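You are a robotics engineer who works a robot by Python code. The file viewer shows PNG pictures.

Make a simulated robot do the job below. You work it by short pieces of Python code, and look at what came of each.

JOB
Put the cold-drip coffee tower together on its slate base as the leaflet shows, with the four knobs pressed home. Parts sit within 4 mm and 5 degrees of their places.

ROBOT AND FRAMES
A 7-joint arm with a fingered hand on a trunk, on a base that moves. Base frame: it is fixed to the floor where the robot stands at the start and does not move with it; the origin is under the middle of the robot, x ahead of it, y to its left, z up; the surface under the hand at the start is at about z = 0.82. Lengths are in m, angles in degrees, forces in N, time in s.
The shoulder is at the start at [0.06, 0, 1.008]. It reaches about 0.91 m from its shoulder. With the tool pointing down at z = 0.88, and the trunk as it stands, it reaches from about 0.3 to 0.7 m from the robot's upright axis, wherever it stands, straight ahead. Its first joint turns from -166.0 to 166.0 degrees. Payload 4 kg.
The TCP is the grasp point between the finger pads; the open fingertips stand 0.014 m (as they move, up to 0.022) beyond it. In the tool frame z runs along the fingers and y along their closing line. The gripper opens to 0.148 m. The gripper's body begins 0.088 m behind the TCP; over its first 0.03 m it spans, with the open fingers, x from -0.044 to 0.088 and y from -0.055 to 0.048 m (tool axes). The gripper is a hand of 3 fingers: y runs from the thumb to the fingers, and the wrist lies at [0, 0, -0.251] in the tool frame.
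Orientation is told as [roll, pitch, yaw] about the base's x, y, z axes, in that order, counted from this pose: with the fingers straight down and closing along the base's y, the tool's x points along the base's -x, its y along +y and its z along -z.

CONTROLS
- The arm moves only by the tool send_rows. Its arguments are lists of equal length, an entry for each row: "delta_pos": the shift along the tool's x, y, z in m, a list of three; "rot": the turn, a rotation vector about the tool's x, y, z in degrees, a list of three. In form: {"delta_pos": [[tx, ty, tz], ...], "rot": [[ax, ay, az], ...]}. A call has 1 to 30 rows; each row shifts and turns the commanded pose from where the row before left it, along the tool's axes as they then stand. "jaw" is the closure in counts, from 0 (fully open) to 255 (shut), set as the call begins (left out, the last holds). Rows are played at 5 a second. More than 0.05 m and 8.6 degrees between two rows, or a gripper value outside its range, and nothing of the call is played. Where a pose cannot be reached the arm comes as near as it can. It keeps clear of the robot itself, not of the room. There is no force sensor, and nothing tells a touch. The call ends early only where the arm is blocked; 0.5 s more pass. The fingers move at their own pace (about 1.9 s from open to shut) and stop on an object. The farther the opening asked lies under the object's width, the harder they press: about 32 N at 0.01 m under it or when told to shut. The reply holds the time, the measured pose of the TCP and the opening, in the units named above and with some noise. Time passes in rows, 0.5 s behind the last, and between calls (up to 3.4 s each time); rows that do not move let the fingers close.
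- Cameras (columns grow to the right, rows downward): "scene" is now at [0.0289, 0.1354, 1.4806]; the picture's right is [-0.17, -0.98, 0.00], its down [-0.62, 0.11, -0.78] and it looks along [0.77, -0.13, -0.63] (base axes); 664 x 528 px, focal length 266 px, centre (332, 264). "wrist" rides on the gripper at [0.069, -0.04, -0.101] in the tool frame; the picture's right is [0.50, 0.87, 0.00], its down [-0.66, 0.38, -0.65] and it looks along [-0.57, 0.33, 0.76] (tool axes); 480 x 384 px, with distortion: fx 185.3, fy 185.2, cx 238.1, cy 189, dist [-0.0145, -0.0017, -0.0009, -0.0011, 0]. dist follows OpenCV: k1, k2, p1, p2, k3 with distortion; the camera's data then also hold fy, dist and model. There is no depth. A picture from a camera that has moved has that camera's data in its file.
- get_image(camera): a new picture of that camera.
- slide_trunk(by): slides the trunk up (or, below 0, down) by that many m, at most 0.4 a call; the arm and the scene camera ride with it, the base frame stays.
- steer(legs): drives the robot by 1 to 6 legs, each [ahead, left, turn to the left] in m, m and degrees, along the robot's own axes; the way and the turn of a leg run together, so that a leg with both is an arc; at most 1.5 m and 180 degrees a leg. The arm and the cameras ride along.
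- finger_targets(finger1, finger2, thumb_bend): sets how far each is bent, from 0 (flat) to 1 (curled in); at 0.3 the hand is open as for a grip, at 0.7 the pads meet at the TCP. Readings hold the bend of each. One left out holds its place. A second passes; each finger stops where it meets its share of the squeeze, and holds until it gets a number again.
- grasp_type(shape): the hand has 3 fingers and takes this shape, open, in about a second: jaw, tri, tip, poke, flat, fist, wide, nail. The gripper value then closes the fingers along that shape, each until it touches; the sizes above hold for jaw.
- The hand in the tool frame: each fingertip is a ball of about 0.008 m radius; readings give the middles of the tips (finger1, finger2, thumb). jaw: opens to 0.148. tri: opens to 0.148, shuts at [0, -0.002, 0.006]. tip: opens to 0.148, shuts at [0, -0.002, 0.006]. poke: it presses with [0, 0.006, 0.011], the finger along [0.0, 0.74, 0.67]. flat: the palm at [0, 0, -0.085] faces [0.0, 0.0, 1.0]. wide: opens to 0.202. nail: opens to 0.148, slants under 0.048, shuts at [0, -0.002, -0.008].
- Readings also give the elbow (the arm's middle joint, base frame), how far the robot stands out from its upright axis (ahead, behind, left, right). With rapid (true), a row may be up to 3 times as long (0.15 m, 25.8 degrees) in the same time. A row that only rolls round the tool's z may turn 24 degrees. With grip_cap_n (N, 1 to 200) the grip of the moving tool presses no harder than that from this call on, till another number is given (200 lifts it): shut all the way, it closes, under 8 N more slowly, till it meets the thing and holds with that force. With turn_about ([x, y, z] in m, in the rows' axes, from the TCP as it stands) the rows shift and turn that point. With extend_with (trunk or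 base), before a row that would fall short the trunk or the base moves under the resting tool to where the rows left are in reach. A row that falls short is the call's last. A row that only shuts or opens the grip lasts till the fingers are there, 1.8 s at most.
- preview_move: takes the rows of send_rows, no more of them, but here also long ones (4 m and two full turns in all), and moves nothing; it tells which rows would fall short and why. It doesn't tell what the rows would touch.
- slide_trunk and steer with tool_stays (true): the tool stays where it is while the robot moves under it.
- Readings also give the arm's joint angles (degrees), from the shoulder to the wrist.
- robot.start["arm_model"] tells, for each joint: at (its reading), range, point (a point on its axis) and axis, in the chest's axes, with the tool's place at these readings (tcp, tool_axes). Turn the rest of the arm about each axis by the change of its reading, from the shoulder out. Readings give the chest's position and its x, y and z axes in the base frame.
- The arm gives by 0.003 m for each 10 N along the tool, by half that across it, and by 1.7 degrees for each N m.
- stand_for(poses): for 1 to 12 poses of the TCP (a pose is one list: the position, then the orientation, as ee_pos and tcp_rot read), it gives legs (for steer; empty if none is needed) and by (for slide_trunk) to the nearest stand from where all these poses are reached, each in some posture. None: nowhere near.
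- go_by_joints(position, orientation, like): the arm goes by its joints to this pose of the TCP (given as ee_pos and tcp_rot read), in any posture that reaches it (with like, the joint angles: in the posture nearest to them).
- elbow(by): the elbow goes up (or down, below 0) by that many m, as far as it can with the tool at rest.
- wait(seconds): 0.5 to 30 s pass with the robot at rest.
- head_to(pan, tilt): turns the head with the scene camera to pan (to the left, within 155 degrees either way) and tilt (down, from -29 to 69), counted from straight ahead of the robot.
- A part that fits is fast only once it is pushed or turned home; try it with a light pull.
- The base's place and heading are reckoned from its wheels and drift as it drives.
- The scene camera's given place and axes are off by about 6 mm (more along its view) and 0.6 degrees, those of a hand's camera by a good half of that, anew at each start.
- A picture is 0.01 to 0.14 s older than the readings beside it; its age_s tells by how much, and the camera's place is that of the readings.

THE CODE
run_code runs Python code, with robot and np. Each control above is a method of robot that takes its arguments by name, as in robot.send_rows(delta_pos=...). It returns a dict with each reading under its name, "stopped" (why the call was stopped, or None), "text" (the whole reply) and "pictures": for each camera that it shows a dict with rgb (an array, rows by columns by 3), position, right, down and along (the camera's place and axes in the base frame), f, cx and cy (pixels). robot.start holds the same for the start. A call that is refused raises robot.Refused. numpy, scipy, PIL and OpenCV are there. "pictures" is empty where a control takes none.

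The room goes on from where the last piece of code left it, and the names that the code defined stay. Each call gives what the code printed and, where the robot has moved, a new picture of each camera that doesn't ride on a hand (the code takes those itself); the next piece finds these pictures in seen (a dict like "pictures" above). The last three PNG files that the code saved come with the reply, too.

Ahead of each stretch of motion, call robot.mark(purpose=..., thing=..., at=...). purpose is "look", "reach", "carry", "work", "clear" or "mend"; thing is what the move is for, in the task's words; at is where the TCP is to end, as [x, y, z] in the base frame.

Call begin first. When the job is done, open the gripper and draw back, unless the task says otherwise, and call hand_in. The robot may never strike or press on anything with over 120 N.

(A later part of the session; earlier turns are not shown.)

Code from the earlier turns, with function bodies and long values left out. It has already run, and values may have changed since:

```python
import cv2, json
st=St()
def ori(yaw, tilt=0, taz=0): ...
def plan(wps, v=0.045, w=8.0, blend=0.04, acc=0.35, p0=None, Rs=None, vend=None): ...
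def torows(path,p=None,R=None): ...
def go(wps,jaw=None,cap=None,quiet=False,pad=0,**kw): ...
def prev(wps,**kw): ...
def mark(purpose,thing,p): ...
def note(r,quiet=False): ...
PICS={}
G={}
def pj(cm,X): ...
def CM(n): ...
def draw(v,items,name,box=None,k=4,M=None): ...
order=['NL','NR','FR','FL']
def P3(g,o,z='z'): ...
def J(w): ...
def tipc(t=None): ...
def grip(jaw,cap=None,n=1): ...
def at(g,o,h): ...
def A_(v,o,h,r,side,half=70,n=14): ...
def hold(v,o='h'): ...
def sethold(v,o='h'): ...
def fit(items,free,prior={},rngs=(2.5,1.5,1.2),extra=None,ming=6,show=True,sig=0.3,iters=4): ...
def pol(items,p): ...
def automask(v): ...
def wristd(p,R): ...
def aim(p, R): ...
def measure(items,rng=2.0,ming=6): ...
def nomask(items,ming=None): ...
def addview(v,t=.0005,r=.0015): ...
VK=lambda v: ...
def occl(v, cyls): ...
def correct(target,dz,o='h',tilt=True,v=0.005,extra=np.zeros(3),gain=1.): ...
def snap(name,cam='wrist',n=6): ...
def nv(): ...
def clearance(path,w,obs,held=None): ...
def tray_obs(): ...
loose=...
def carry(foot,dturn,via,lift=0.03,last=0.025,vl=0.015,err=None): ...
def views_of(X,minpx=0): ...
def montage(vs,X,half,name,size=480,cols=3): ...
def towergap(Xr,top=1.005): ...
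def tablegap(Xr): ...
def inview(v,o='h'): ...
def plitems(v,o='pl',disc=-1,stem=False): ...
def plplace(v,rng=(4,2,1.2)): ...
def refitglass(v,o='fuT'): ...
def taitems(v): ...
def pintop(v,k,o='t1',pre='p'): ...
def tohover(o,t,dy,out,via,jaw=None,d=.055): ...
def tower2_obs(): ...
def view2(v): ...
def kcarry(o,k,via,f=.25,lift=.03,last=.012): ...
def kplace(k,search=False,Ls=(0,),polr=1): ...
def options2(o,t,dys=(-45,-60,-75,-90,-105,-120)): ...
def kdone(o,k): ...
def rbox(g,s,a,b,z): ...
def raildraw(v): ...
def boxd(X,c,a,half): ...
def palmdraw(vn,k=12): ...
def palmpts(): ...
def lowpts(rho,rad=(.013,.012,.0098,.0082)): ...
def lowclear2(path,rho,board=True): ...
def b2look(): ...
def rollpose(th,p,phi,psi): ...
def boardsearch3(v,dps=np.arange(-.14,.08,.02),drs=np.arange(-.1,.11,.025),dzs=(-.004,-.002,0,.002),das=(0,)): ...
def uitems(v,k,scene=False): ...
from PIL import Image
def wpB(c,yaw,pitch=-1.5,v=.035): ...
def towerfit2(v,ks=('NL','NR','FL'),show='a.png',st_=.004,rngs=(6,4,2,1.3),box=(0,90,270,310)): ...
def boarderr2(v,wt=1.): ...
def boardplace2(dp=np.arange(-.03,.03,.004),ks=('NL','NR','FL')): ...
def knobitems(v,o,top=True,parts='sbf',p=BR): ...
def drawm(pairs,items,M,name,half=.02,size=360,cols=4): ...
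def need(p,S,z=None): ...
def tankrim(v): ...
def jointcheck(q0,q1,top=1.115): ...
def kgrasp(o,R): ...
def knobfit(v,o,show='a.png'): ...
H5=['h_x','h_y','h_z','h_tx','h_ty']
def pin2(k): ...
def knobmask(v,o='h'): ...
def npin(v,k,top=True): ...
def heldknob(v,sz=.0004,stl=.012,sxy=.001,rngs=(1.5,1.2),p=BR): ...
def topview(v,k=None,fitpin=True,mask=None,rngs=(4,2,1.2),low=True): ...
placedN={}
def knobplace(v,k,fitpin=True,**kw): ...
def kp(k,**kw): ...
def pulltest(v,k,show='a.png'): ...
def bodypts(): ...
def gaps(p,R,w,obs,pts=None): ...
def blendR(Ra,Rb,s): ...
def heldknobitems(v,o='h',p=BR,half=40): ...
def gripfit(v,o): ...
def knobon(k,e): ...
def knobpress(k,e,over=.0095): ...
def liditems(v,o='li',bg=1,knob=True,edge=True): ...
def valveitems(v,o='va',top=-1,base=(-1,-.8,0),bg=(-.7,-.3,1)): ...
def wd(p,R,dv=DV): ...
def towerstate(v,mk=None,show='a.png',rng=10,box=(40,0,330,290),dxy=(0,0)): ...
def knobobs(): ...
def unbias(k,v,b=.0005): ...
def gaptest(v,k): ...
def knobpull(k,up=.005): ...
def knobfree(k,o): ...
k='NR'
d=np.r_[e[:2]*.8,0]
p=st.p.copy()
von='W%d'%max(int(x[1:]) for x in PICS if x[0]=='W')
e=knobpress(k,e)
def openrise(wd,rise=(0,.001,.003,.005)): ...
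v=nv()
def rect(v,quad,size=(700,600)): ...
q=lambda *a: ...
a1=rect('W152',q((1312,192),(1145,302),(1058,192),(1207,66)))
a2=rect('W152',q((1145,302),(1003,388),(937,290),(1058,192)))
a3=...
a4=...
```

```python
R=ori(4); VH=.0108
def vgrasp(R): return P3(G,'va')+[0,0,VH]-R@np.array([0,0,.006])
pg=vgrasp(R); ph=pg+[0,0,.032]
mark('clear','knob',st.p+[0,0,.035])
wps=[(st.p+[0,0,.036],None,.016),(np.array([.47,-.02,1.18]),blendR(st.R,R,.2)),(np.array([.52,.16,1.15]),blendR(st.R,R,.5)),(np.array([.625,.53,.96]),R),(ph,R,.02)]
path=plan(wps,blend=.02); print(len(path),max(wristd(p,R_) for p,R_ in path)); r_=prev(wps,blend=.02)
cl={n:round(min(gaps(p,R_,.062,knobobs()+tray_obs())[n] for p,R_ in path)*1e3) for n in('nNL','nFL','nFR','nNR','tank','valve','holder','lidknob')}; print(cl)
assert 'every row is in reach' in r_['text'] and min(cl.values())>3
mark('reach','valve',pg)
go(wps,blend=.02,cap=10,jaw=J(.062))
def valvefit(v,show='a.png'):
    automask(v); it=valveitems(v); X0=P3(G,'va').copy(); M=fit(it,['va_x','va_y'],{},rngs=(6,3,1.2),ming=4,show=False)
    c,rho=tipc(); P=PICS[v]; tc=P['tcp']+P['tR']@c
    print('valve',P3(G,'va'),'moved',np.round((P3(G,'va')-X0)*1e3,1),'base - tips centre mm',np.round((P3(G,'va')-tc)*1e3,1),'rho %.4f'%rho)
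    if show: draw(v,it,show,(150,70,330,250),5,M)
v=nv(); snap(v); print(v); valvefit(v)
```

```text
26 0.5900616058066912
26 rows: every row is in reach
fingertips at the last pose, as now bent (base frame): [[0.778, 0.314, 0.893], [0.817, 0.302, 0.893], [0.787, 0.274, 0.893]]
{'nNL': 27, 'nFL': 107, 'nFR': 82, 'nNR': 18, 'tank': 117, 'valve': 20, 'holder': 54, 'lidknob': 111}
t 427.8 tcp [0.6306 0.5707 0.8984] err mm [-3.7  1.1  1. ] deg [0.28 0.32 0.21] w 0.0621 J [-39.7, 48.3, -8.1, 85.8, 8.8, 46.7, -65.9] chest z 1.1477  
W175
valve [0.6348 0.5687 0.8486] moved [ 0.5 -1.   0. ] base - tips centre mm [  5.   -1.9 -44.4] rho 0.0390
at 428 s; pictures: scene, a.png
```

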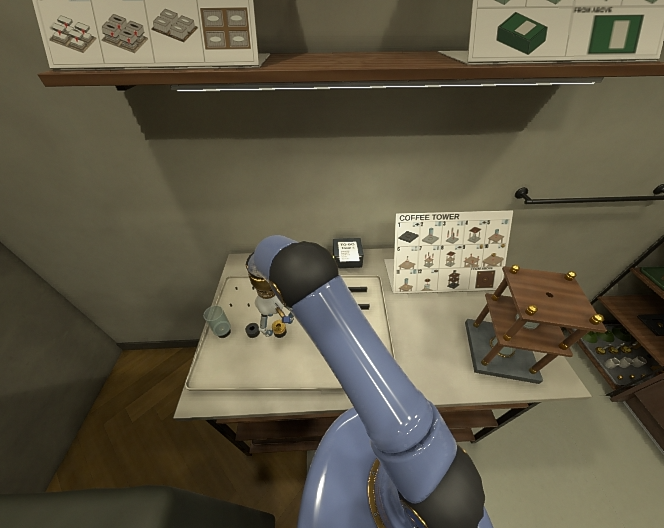

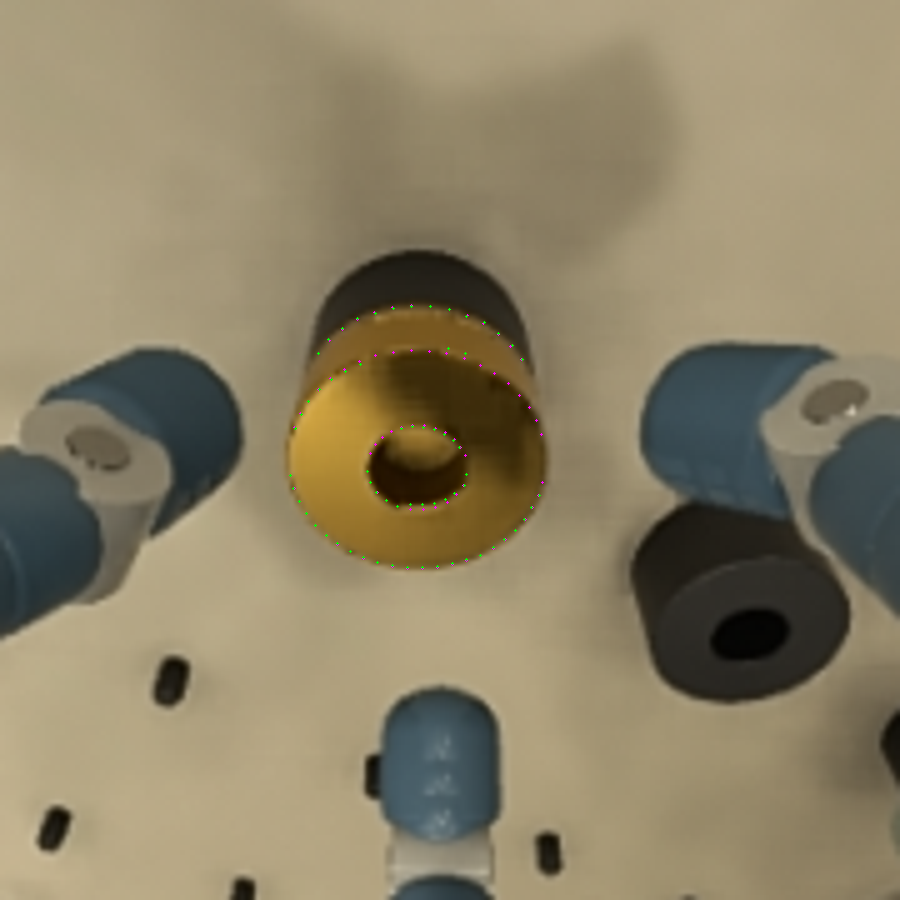

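```python
pg=vgrasp(R); p,Rr=aim(pg,R); p[:2]+=.1*(st.p-p)[:2]; p[2]+=.0005
go([(p+[0,0,.018],Rr,.012),(p,Rr,.01)],acc=.5,blend=.004)
v=nv(); snap(v); print(v); valvefit(v); c_,rho=tipc(); e=P3(G,'va')-(st.mp+st.mR@c_)
if np.linalg.norm(e[:2])<.0018 and -.0122<e[2]<-.0095:
    grip(255,cap=16,n=2)
    v=nv(); snap(v); print(v); valvefit(v,'b.png')
```

```text
t 429.1 tcp [0.6343 0.5685 0.865 ] err mm [-4.4  0.3  0.3] deg [0.31 0.14 0.24] w 0.0621 J [-39.1, 52.1, -7.5, 85.4, 8.8, 43.0, -66.1] chest z 1.1477  
W176
valve [0.6355 0.5682 0.8486] moved [ 0.7 -0.5  0. ] base - tips centre mm [  1.6  -0.9 -10.4] rho 0.0390
at 429 s; pictures: scene, a.png
```

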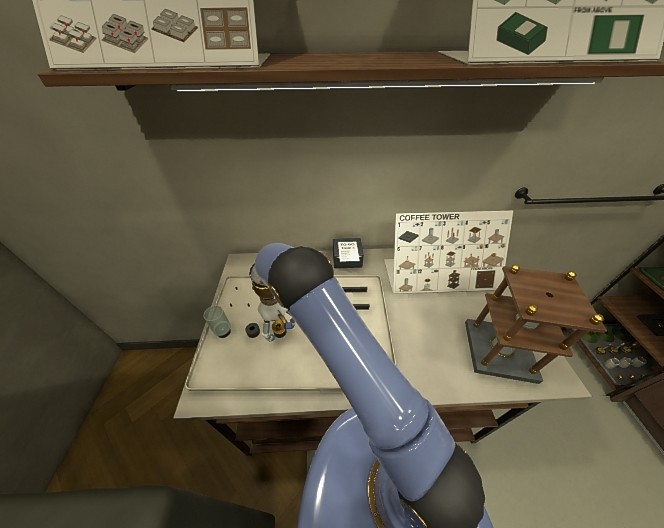

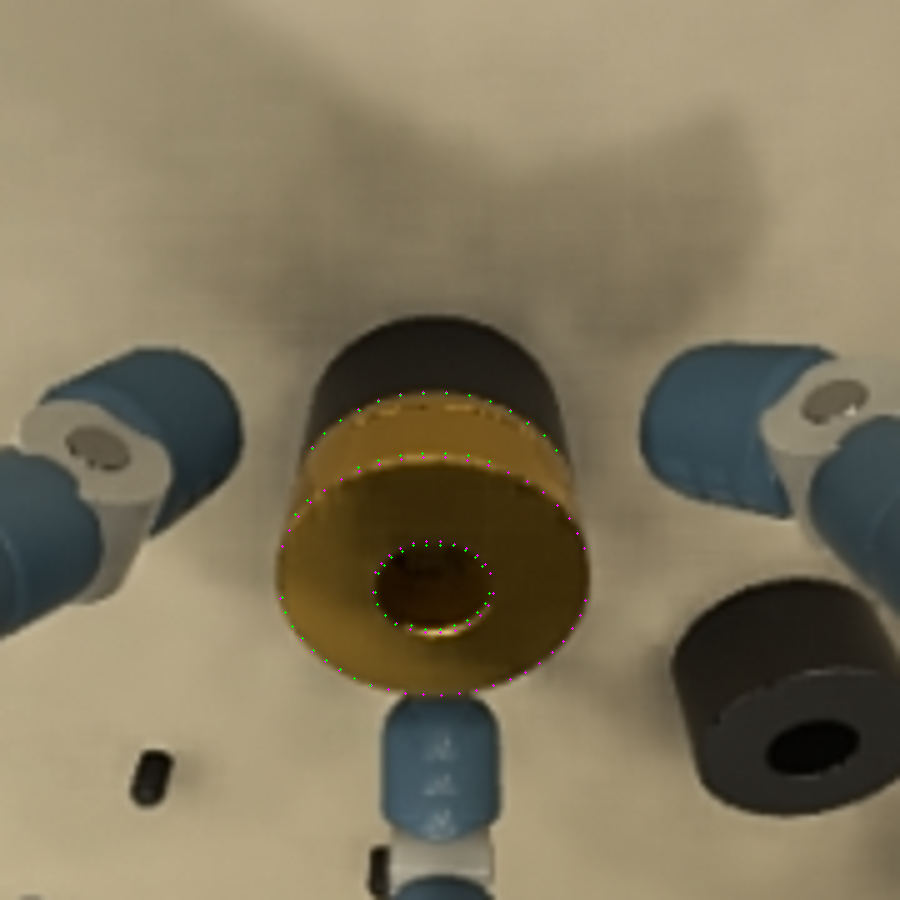

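```python
go([(st.p+np.r_[e[:2]*.8,0.0002],None,.003)],acc=1,pad=7,jaw=255,cap=16); c_,rho=tipc(); print(st.r['fingertips'],c_,rho)
v=nv(); snap(v); print(v)
def heldvalveitems(v,o='h',base=None):
    it=pol(A_(v,o,'vaH','va_r','far',85,24),(-.7,-.2,1))+pol(A_(v,o,'vaH','va_ri','near',80,12),1)+A_(v,o,'vaH','va_ri','far',70,12)+A_(v,o,'vaH','va_r','near',45,14)+pol(A_(v,o,0.,'va_r','near',35,14),base)
    return nomask(it,2.5)
for a in('x','y','z','tx','ty'): G['h_'+a]=G['va_'+a]
it=heldvalveitems(v); fit(it,['h_x','h_y'],{},rngs=(3,1.5,1.2)); g0={k:G[k] for k in H5}
M=fit(it,H5,{'h_z':(G['va_z'],.0005),'h_tx':(0,.03),'h_ty':(0,.03)},rngs=(1.5,1.2)); draw(v,it,'a.png',(180,125,300,235),8,M)
```

```text
t 431.2 tcp [0.6348 0.5685 0.8651] err mm [-5.2  1.   0.2] deg [0.31 0.14 0.24] w 0.0395 J [-39.0, 52.1, -7.5, 85.3, 8.8, 43.0, -66.2] chest z 1.1477  
[[0.0237, 0.0137, 0.0054], [-0.0231, 0.0136, 0.0051], [0.0006, -0.0265, 0.0044]] [0.0003 0.0004 0.005 ] 0.026894423193975784
W177
h_x=0.6339(0.0) h_y=0.5685(0.1) | n 69 med 0.17 rms 0.27
h_x=0.6331(0.1) h_y=0.5680(0.1) h_z=0.8496(0.2) h_tx=0.0152(4.4) h_ty=0.0050(5.4) | n 71 med 0.12 rms 0.23
at 431 s; pictures: scene, a.png
```

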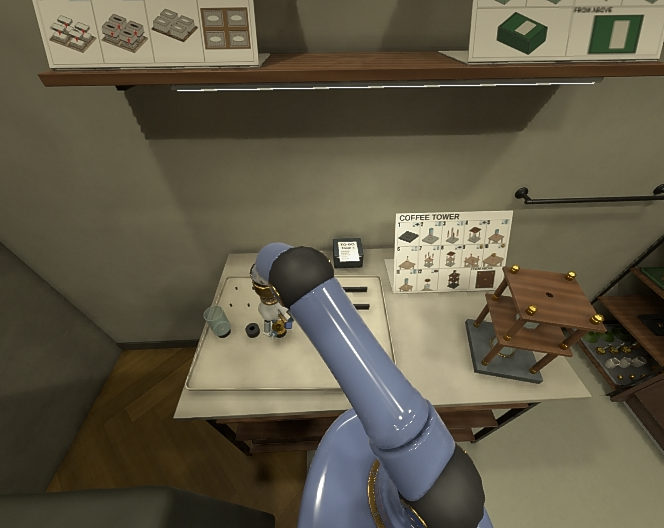

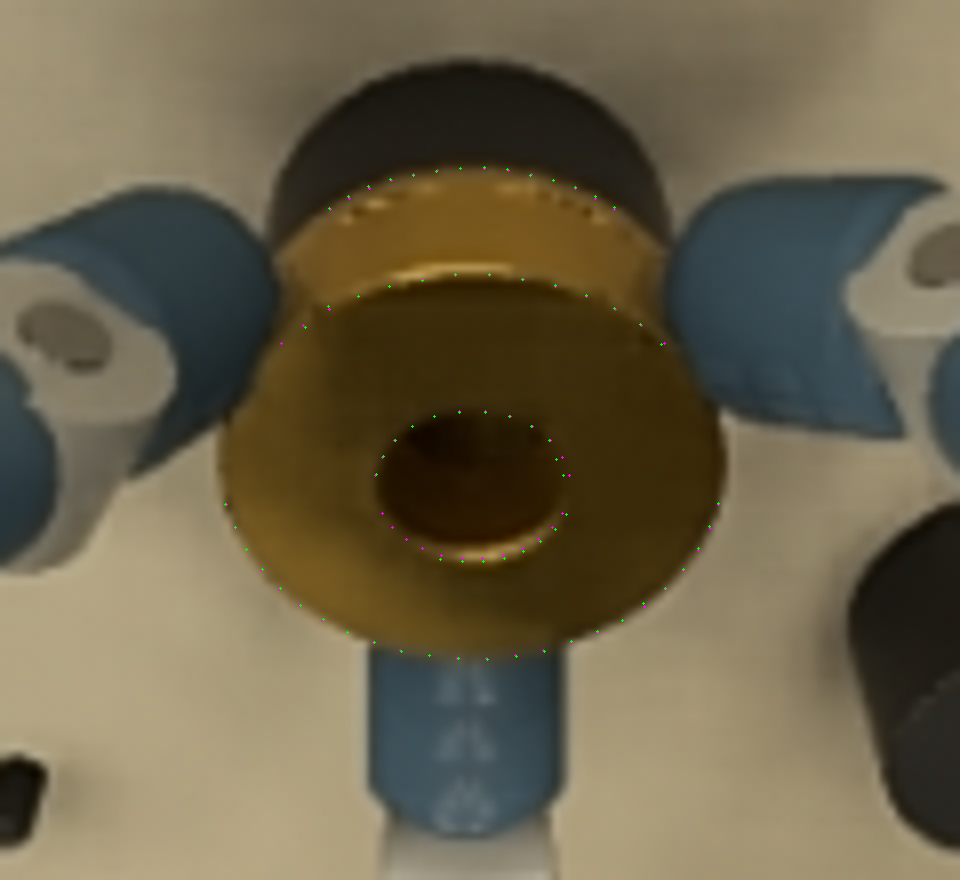

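```python
G.update(h_x=(G['h_x']+g0['h_x'])/2,h_y=(G['h_y']+g0['h_y'])/2,h_z=(G['h_z']+g0['h_z'])/2,h_tx=0.,h_ty=0.); hold(v); st.hp0,st.ha0=st.hp.copy(),st.ha.copy()
foot=P3(G,'t2')+[0,0,.044]
wps=carry(foot,-84,[([.61,.43,.99],.15),([.545,.10,1.18],.7)],lift=.05,last=.022,vl=.012,err=np.array([0,-.001,-.003]))
path=plan(wps,blend=.022)
print(len(path),[np.round((p+R_@st.hp-P3(G,'h'))*1e3).tolist() for p,R_ in path[:8]],[round(towergap(np.c_[[p+R_@st.hp-[0,0,.018]],[.007]],1.128)*1e3) for p,R_ in path]); cl=clearance(path,.04,knobobs()); print(cl)
r_=prev(wps,blend=.022)
assert 'every row is in reach' in r_['text']
mark('carry','valve',P3(G,'t2')+[0,0,.016])
go(wps,blend=.022)
def knobsmask(v,m):
    P=PICS[v]; m0=P['mask']; P['mask']=m; out=occl(v,[(pin2(x),pin2(x)+[0,0,.0227],.0105) for x in order]); P['mask']=m0; return out
def valveplace(v=None,stl=.03,rngs=(2.5,1.5,1.2)):
    v=v or nv()
    if v not in PICS: snap(v)
    for key in VK(v): G.pop(key,None)
    st.hp,st.ha=st.hp0.copy(),st.ha0.copy(); sethold(v); it=heldvalveitems(v)
    M=fit(it,H5,{'h_z':(G['h_z'],.0007),'h_tx':(G['h_tx'],stl),'h_ty':(G['h_ty'],stl)},rngs=rngs); hold(v); st.moved=np.linalg.norm(st.hp-st.hp0)
    mk=knobsmask(v,occl(v,[(P3(G,'h'),at(G,'h','vaH'),G['va_r']+.001)])); it1,M1=topview(v,None,mask=mk,rngs=(5,3,1.2)); inview(v)
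    e=P3(G,'t2')-at(G,'h',-.02); print('hole - stem tip mm',np.round(e*1e3,1),'base above %.1f'%((G['h_z']-G['t2_z'])*1e3),'tilt',np.degrees([G['h_tx'],G['h_ty']]).round(2),'moved %.1f'%(st.moved*1e3))
    draw(v,it+it1,'a.png',(40,0,440,300),3,M+M1); draw(v,it+it1,'b.png',(180,105,300,235),7,M+M1); return e
e=valveplace()
```

```text
in hand: foot [ 0.0006 -0.      0.0165] axis [-0.001   0.0022 -1.    ]
max wrist dist 0.598
26 [[6.0, -1.0, 3.0], [6.0, -1.0, 12.0], [6.0, -1.0, 23.0], [6.0, -1.0, 35.0], [5.0, -4.0, 45.0], [-0.0, -29.0, 68.0], [-8.0, -65.0, 92.0], [-15.0, -101.0, 116.0]] [610, 610, 610, 609, 606, 581, 544, 508, 471, 433, 395, 357, 318, 280, 242, 204, 166, 130, 90, 50, 24, 23, 21, 12, 4, 0]
{}
26 rows: every row is in reach
fingertips at the last pose, as now bent (base frame): [[0.465, -0.304, 1.161], [0.455, -0.35, 1.16], [0.42, -0.32, 1.161]]
t 436.9 tcp [ 0.5314 -0.1355  1.1658] err mm [-1.  -2.  -3.5] deg [0.34 0.09 0.18] w 0.0387 J [24.9, 36.7, -45.0, 65.9, 25.2, 87.0, -75.4] chest z 1.1484  
h_x=0.5320(0.1) h_y=-0.1353(0.2) h_z=1.1495(0.2) h_tx=-0.0253(5.5) h_ty=0.0000(5.2) | n 74 med 0.21 rms 0.44
in hand: foot [0.0002 0.0003 0.0167] axis [ 0.0093 -0.0231 -0.9997]
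W178_tx=0.0003(0.1) W178_ty=0.0019(0.2) W178_tz=0.0008(0.2) | n 55 med 0.08 rms 0.26
hole - stem tip mm [ -0.5  -0.6 -24.4] base above 44.4 tilt [-1.33 -0.12] moved 0.6
at 437 s; pictures: scene, a.png, b.png
```

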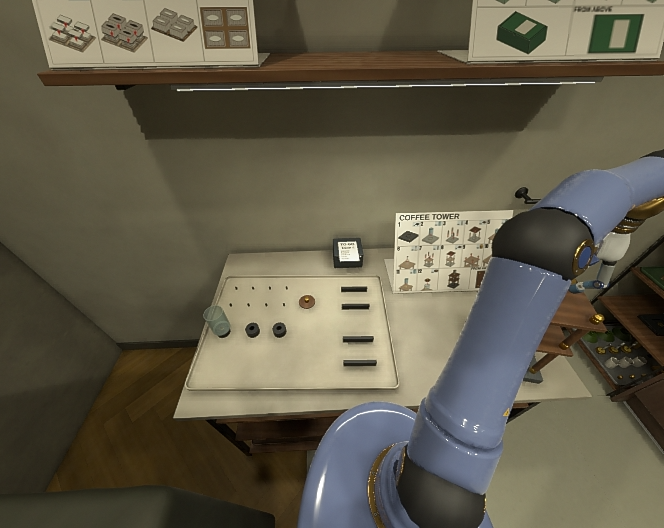

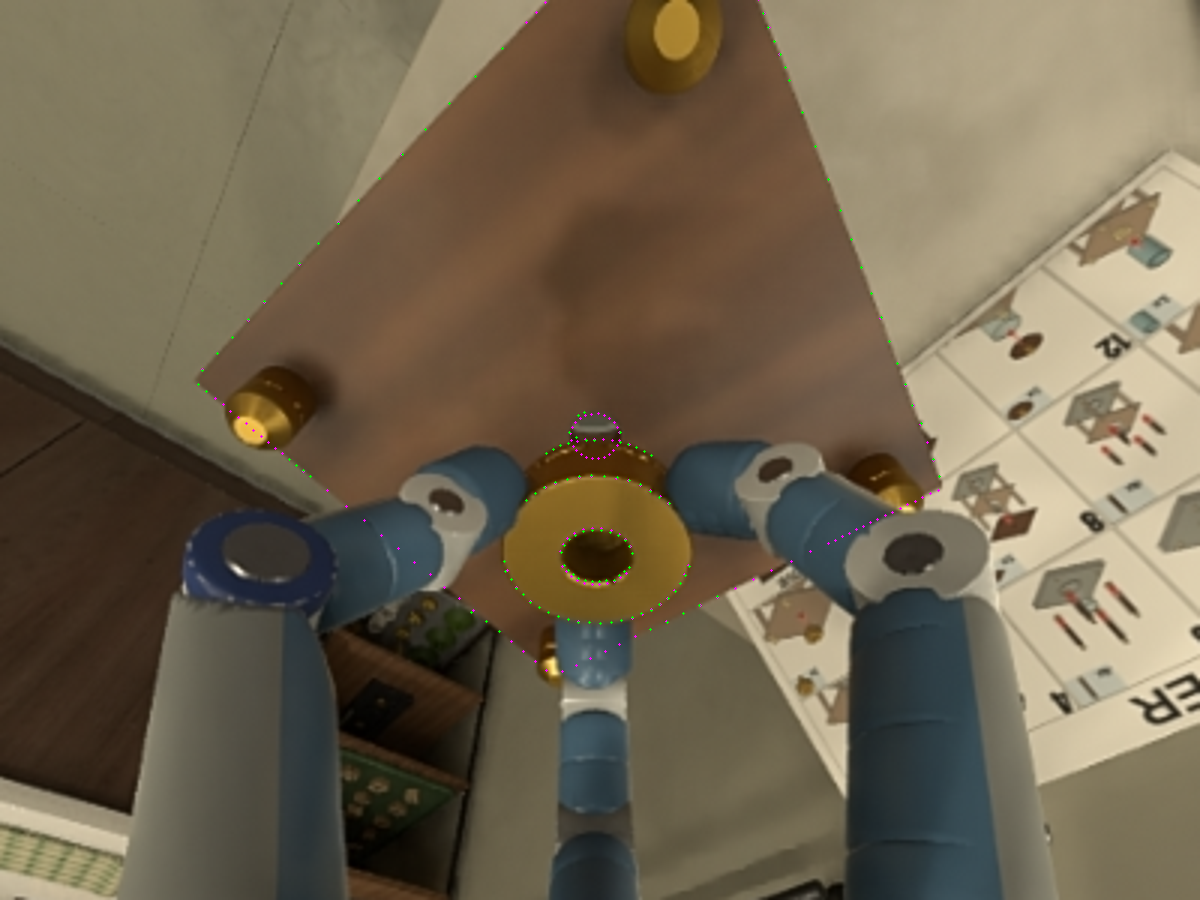

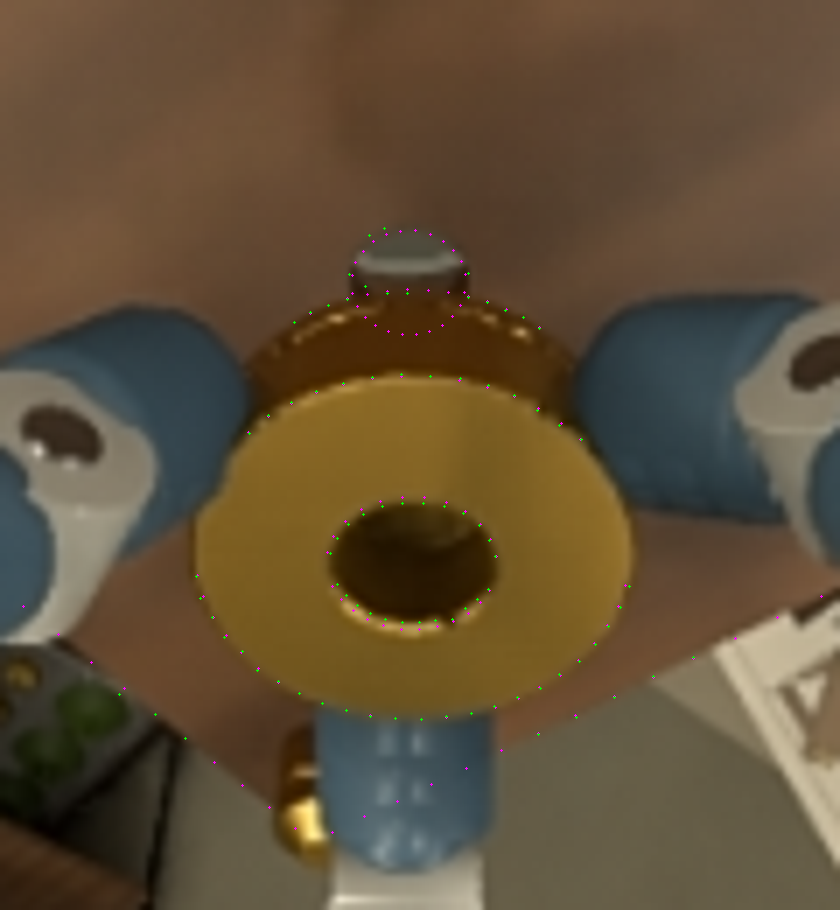

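```python
st.hp0,st.ha0=st.hp.copy(),st.ha.copy(); G['h_tx']*=.7; G['h_ty']*=.7
correct(P3(G,'t2'),.019,v=.007)
e=valveplace(stl=.015)
```

```text
shift mm [ -0.   -0.6 -19. ] turn deg 0.93
t 437.8 tcp [ 0.5324 -0.1374  1.1463] err mm [-0.2 -3.3 -4. ] deg [0.51 0.39 0.18] w 0.0387 J [24.6, 37.8, -44.7, 67.6, 24.7, 85.0, -75.6] chest z 1.1485  
h_x=0.5331(0.1) h_y=-0.1386(0.2) h_z=1.1285(0.2) h_tx=-0.0077(6.2) h_ty=0.0143(5.6) | n 71 med 0.33 rms 0.55
in hand: foot [-0.0015  0.0013  0.0183] axis [ 0.0261 -0.0238 -0.9994]
W179_tx=-0.0004(0.1) W179_ty=0.0022(0.2) W179_tz=0.0010(0.1) | n 50 med 0.07 rms 0.09
hole - stem tip mm [-0.4  2.7 -3.7] base above 23.7 tilt [-0.31  0.76] moved 2.6
at 438 s; pictures: scene, a.png, b.png
```

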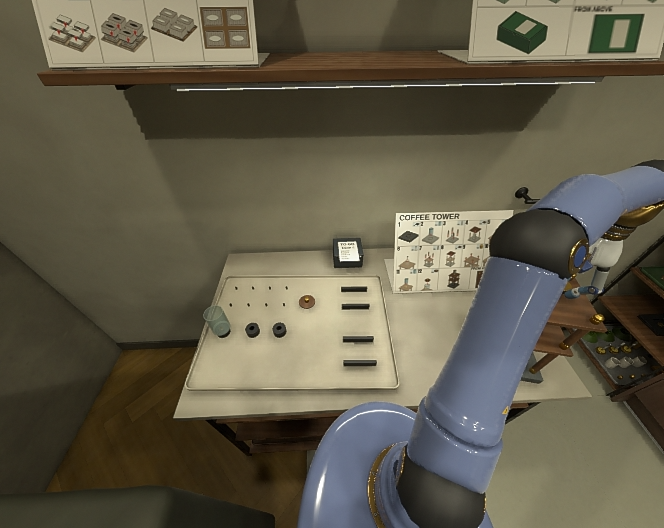

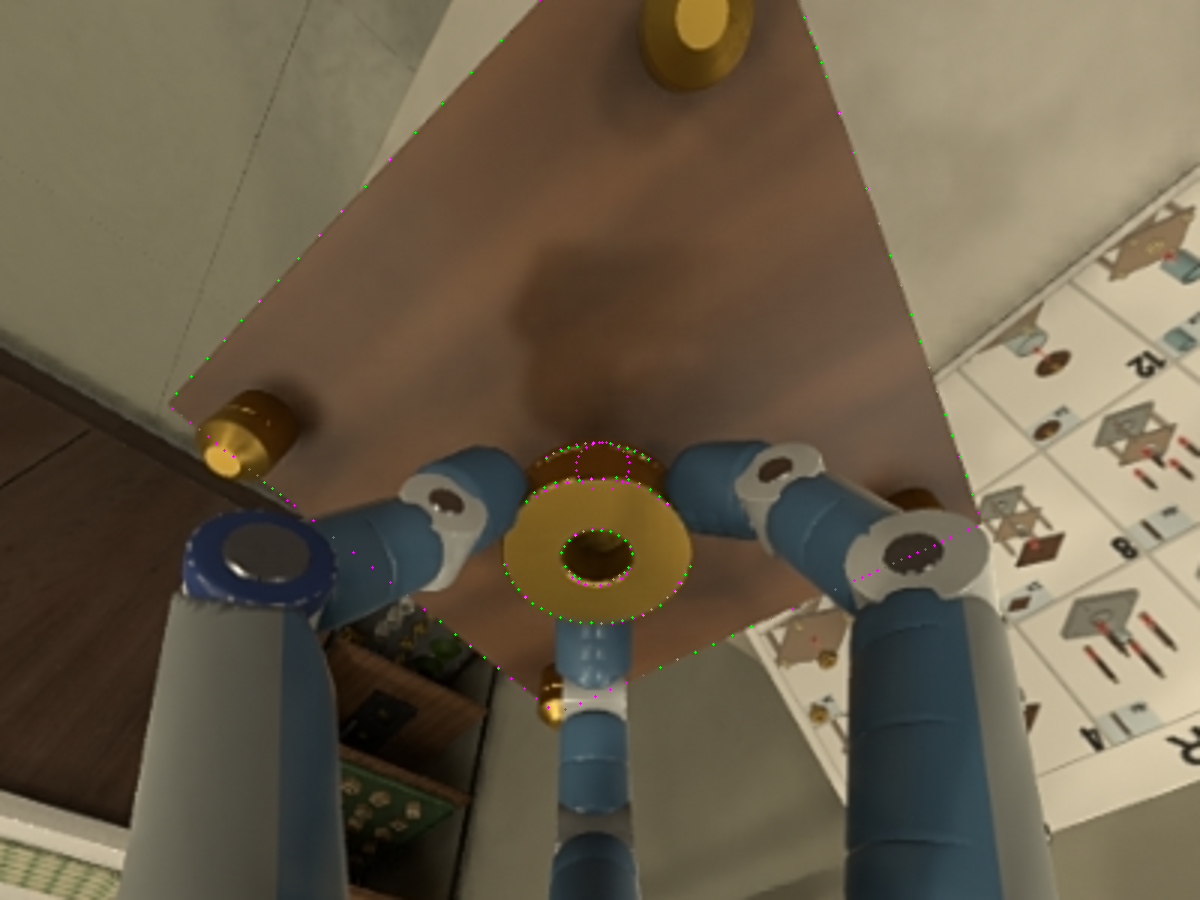

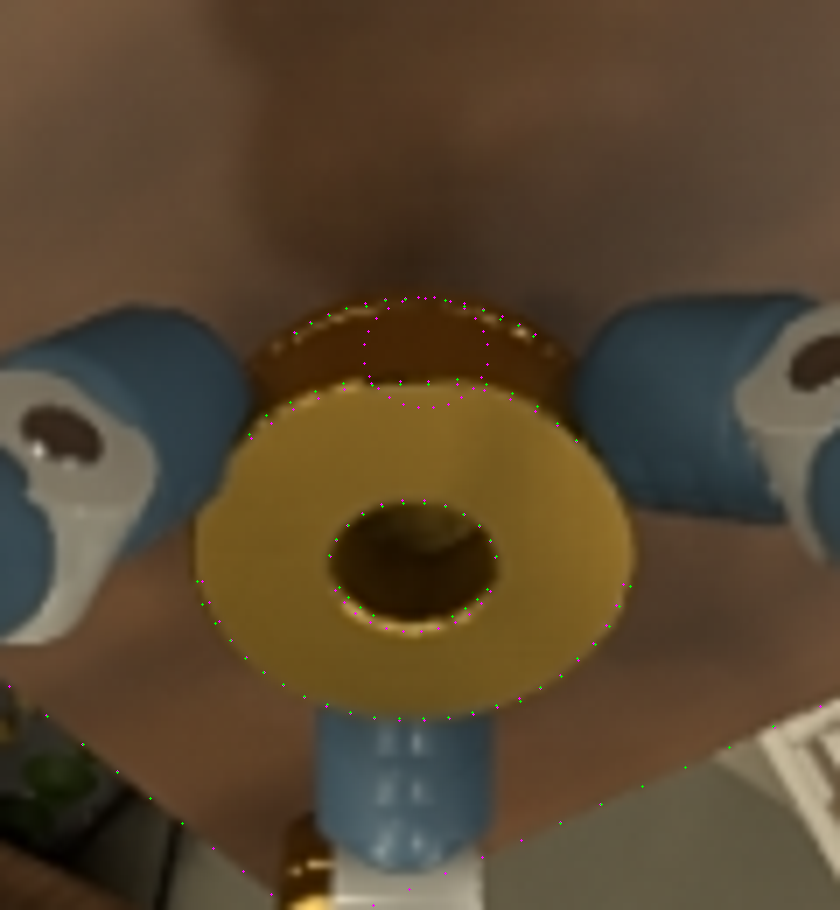

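```python
v='W179'
def anchored(v,tgt,L):
    st.hp,st.ha=st.hp0.copy(),st.ha0.copy(); sethold(v); inview(v); e=tgt-at(G,'h',-L)
    print('anchored: target - tip mm',np.round(e*1e3,1),'base above %.1f'%((G['h_z']-tgt[2])*1e3),'tilt',np.degrees([G['h_tx'],G['h_ty']]).round(2)); return e
e=anchored(v,P3(G,'t2'),.02); print(st.hp0,st.ha0,tipc())
d=np.abs(PICS['W179']['rgb'].astype(float)-PICS['W178']['rgb']).max(2)[140:215,200:280]; Image.fromarray(np.clip(d*6,0,255).astype(np.uint8)).resize((800,750)).save('a.png')
```

```text
anchored: target - tip mm [ 0.9  0.8 -5.5] base above 25.5 tilt [-0.1  -0.18]
[0.0002 0.0003 0.0167] [ 0.0093 -0.0231 -0.9997] (array([ 0.0014, -0.0003,  0.0054]), np.float64(0.0261140315381574))
at 438 s; pictures: a.png
```

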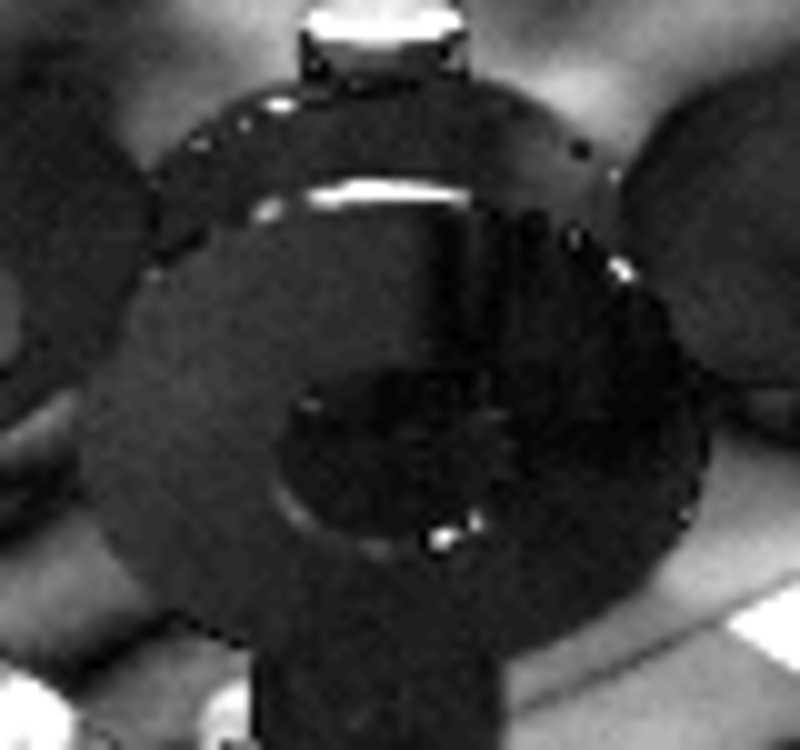

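```python
d=np.r_[e[:2]*.8,0]; p=st.p.copy()
go([(p+d+[0,0,-.003],None,.003),(p+d+[0,0,-.0175],None,.004)],acc=1,blend=.001)
def valvecheck():
    v=nv(); snap(v); st.hp,st.ha=st.hp0.copy(),st.ha0.copy(); sethold(v); it=heldvalveitems(v)[:3]; M=measure(it,2,2.5)
    r=np.concatenate([((pj(CM(v),m[1](G,CM(v)[0])[0])-m[2])*m[3]).sum(1)[m[4]] for m in M]); print('valve edge residual px: mean %.2f rms %.2f'%(r.mean(),r.std()))
    mk=knobsmask(v,occl(v,[(P3(G,'h'),at(G,'h','vaH'),G['va_r']+.001)])); draw(v,it,'b.png',(180,105,300,235),7,M); it1,M1=topview(v,None,mask=mk,rngs=(5,3,1.2)); draw(v,it1,'a.png',(40,0,440,300),3,M1)
    return anchored(v,P3(G,'t2'),.0)
e=valvecheck()
```

```text
t 439.1 tcp [ 0.5335 -0.1345  1.131 ] err mm [ 0.2 -1.1 -1.8] deg [0.41 0.38 0.18] w 0.0388 J [23.9, 38.0, -44.2, 70.3, 24.8, 82.2, -75.7] chest z 1.1484  
valve edge residual px: mean 0.20 rms 0.53
W180_tx=-0.0002(0.1) W180_ty=0.0016(0.2) W180_tz=-0.0001(0.2) | n 46 med 0.07 rms 0.10
anchored: target - tip mm [-0.4 -0.9 -8.7] base above 8.7 tilt [-0.24 -0.15]
at 439 s; pictures: scene, b.png, a.png
```

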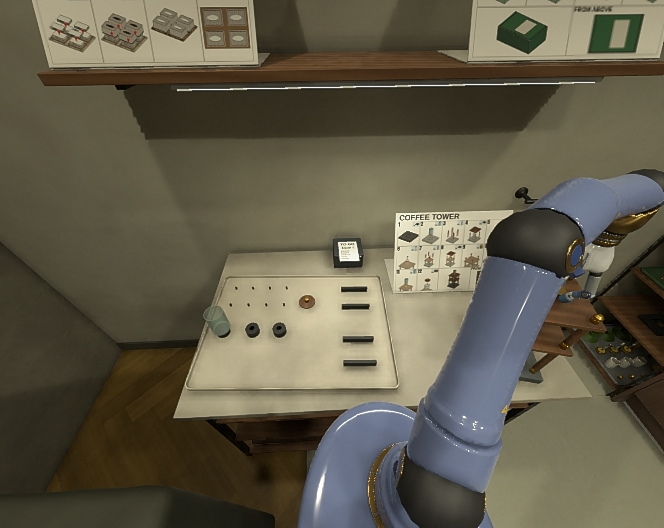

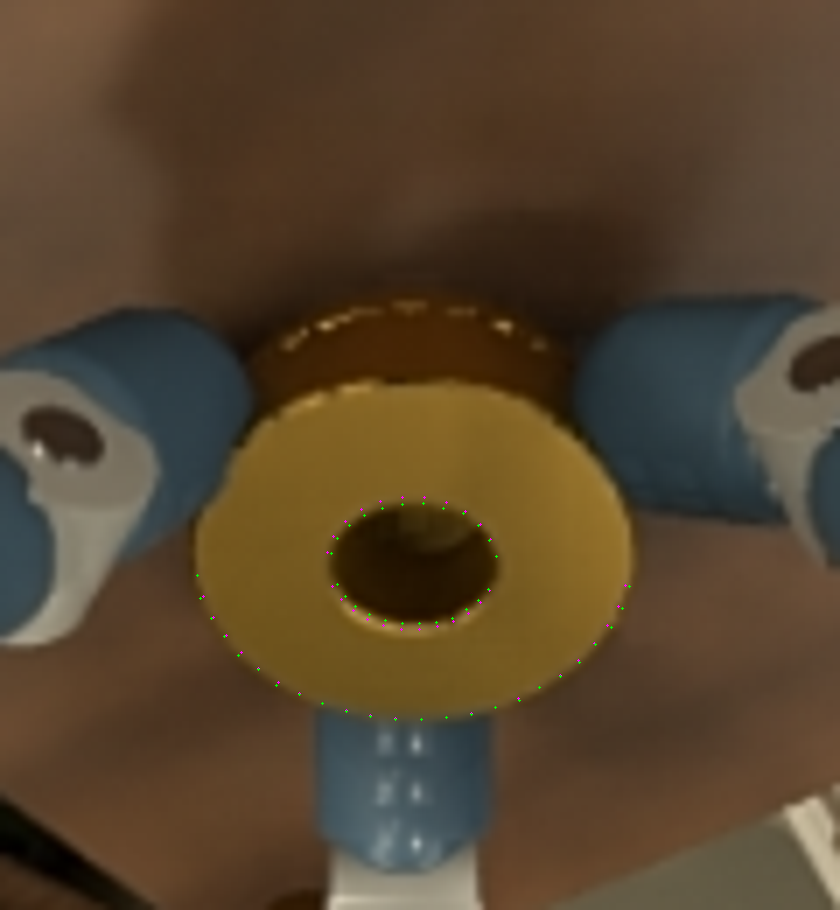

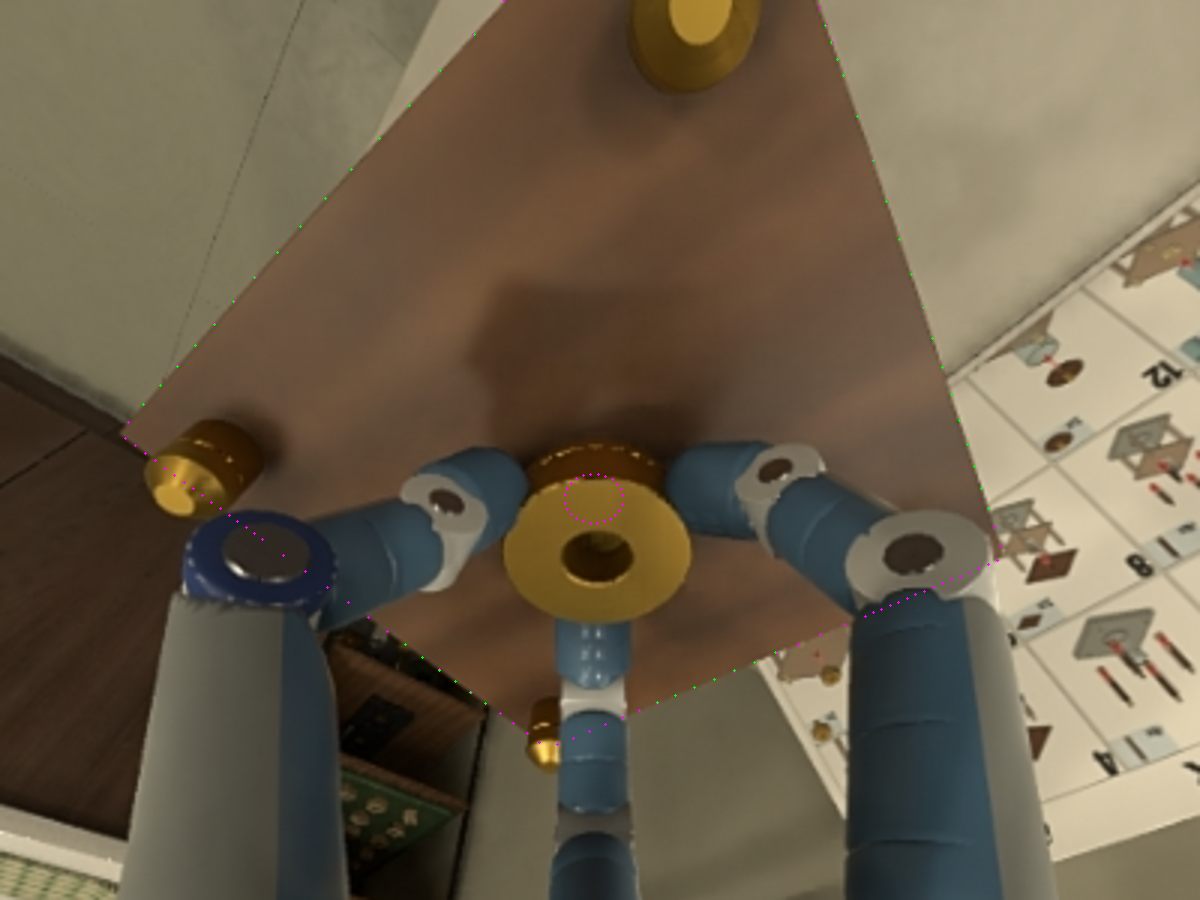

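```python
d=np.r_[e[:2]*.6,0]; p=st.p.copy(); st.pfree=p+d+[0,0,e[2]]
go([(p+d+[0,0,e[2]-.002],None,.003)],acc=1)
e=valvecheck()
```

```text
t 440.3 tcp [ 0.5315 -0.1351  1.1217] err mm [-1.5 -1.2 -0.3] deg [0.41 0.38 0.18] w 0.0388 J [23.8, 38.1, -44.0, 71.8, 24.9, 80.5, -76.0] chest z 1.1485  
valve edge residual px: mean 0.09 rms 0.53
W181_tx=0.0001(0.1) W181_ty=0.0022(0.1) W181_tz=0.0005(0.1) | n 45 med 0.08 rms 0.10
anchored: target - tip mm [ 0.6 -0.8  0.7] base above -0.7 tilt [-0.21 -0.05]
at 440 s; pictures: scene, b.png, a.png
```

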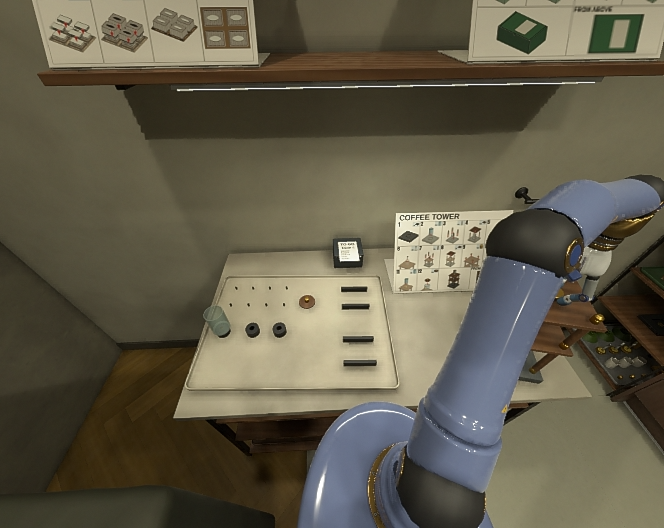

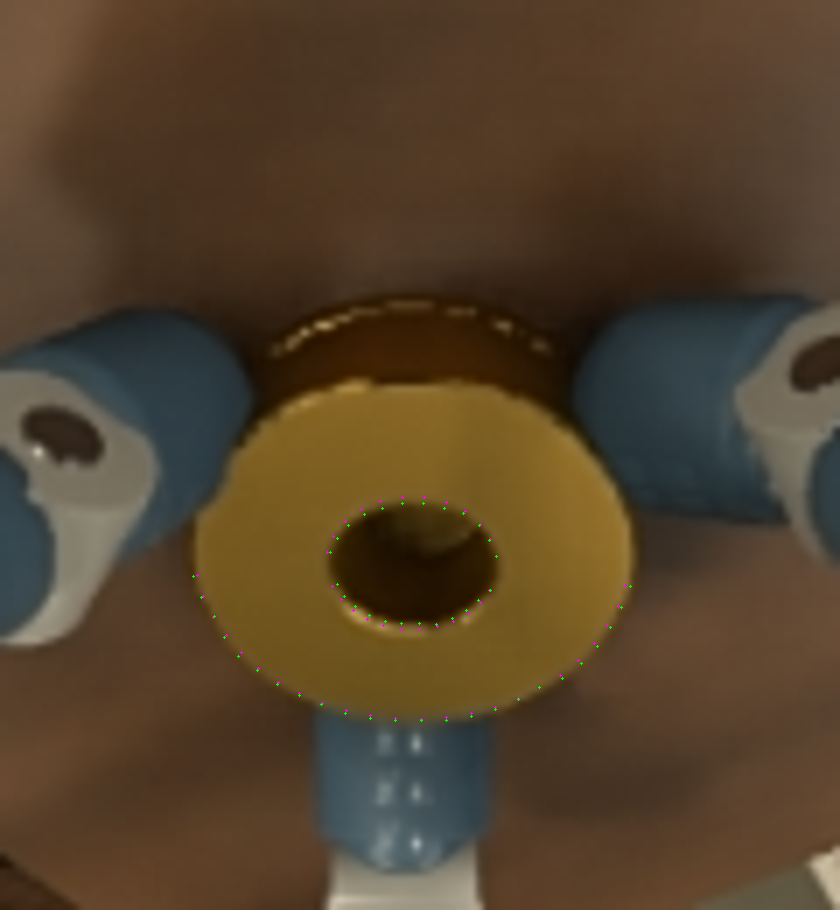

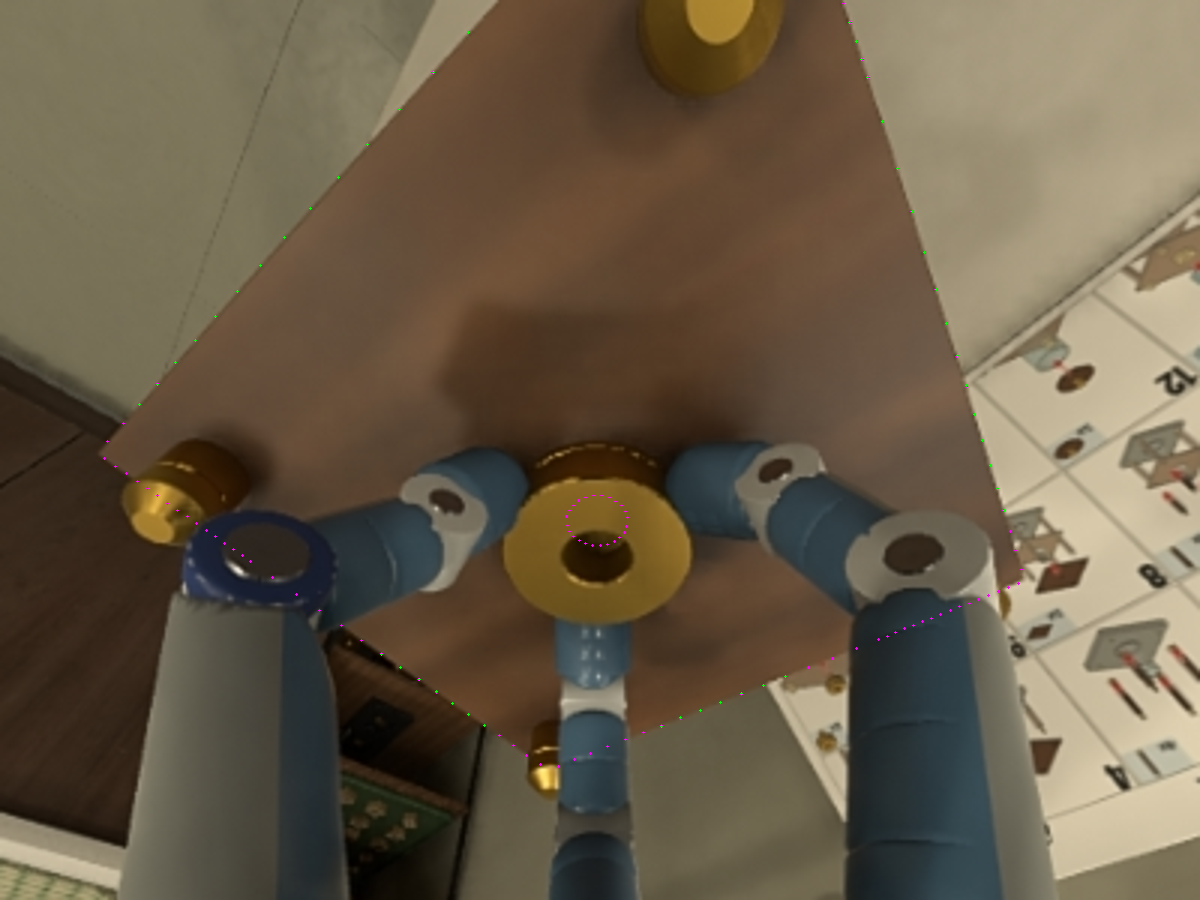

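```python
mark('clear','valve',st.p+[0,0,.04]); openrise(.066,rise=(.001,.002,.004,.006)); loose.pop('valve'); loose['holder2']=([G['va_x'],G['va_y'],.8245],.0245,.022)
v=nv(); snap(v); G.update(vt_x=G['t2_x'],vt_y=G['t2_y'],vt_z=G['t2_z'],vt_tx=0.,vt_ty=0.)
mk=knobsmask(v,occl(v,[(P3(G,'vt'),at(G,'vt','vaH'),G['va_r']+.002)])); it1,M1=topview(v,None,mask=mk,rngs=(5,3,1.2))
it=nomask(pol(A_(v,'vt','vaH','va_r','far',90,24),(-1,-.8,.3))+pol(A_(v,'vt','vaH','va_r','near',80,20),(-1,-1,0))+pol(A_(v,'vt','vaH','va_ri','far',80,12),1),2.5)
M=fit(it,['vt_x','vt_y','vt_z'],{'vt_z':(G['t2_z'],.002)},rngs=(3,1.5,1.2)); print('valve - board centre mm',np.round((P3(G,'vt')-P3(G,'t2'))*1e3,1))
draw(v,it+it1,'a.png',(150,100,330,260),5,M+M1)
Xt=np.r_[G['ta_x'],G['ta_y'],.85]; print(views_of(Xt))
montage(['W131','W144','W165','W166','W5','W79'],Xt,.045,'b.png')
```

```text
t 442.4 tcp [ 0.5319 -0.1355  1.1253] err mm [-1.2 -1.6 -2.7] deg [0.41 0.38 0.18] w 0.0666 J [24.0, 38.0, -44.0, 71.2, 24.7, 81.3, -75.8] chest z 1.1484  
[[0.0359, 0.021, 0.0057], [-0.0362, 0.0203, 0.0064], [0.0004, -0.0412, 0.0061]]
W182_tx=0.0001(0.1) W182_ty=0.0024(0.1) W182_tz=0.0005(0.1) | n 49 med 0.09 rms 0.21
vt_x=0.5310(0.1) vt_y=-0.1324(0.1) vt_z=1.1057(0.2) | n 56 med 0.26 rms 0.39
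valve - board centre mm [-1.3  1.5 -0.1]
[('W144', 0.157, [330.0, 210.0], 29), ('W145', 0.157, [330.0, 211.0], 29), ('W133', 0.177, [411.0, 197.0], 32), ('W134', 0.177, [411.0, 197.0], 31), ('W143', 0.182, [319.0, 178.0], 38), ('W132', 0.199, [384.0, 172.0], 40), ('W79', 0.219, [316.0, 192.0], 43), ('W166', 0.227, [165.0, 271.0], 24), ('W167', 0.228, [165.0, 271.0], 24), ('W165', 0.247, [172.0, 240.0], 32), ('W176', 0.274, [368.0, 252.0], 25), ('W177', 0.275, [368.0, 252.0], 25), ('W175', 0.29, [351.0, 230.0], 31), ('W78', 0.294, [292.0, 154.0], 56), ('W131', 0.312, [334.0, 140.0], 53), ('W6', 0.364, [360.0, 259.0], 24), ('W7', 0.364, [360.0, 258.0], 24), ('W85', 0.368, [355.0, 262.0], 23), ('W86', 0.37, [357.0, 261.0], 23), ('W84', 0.391, [346.0, 234.0], 30), ('W5', 0.426, [330.0, 209.0], 37), ('W0', 0.999, [297.0, 289.0], 20)]
at 442 s; pictures: scene, a.png, b.png
```

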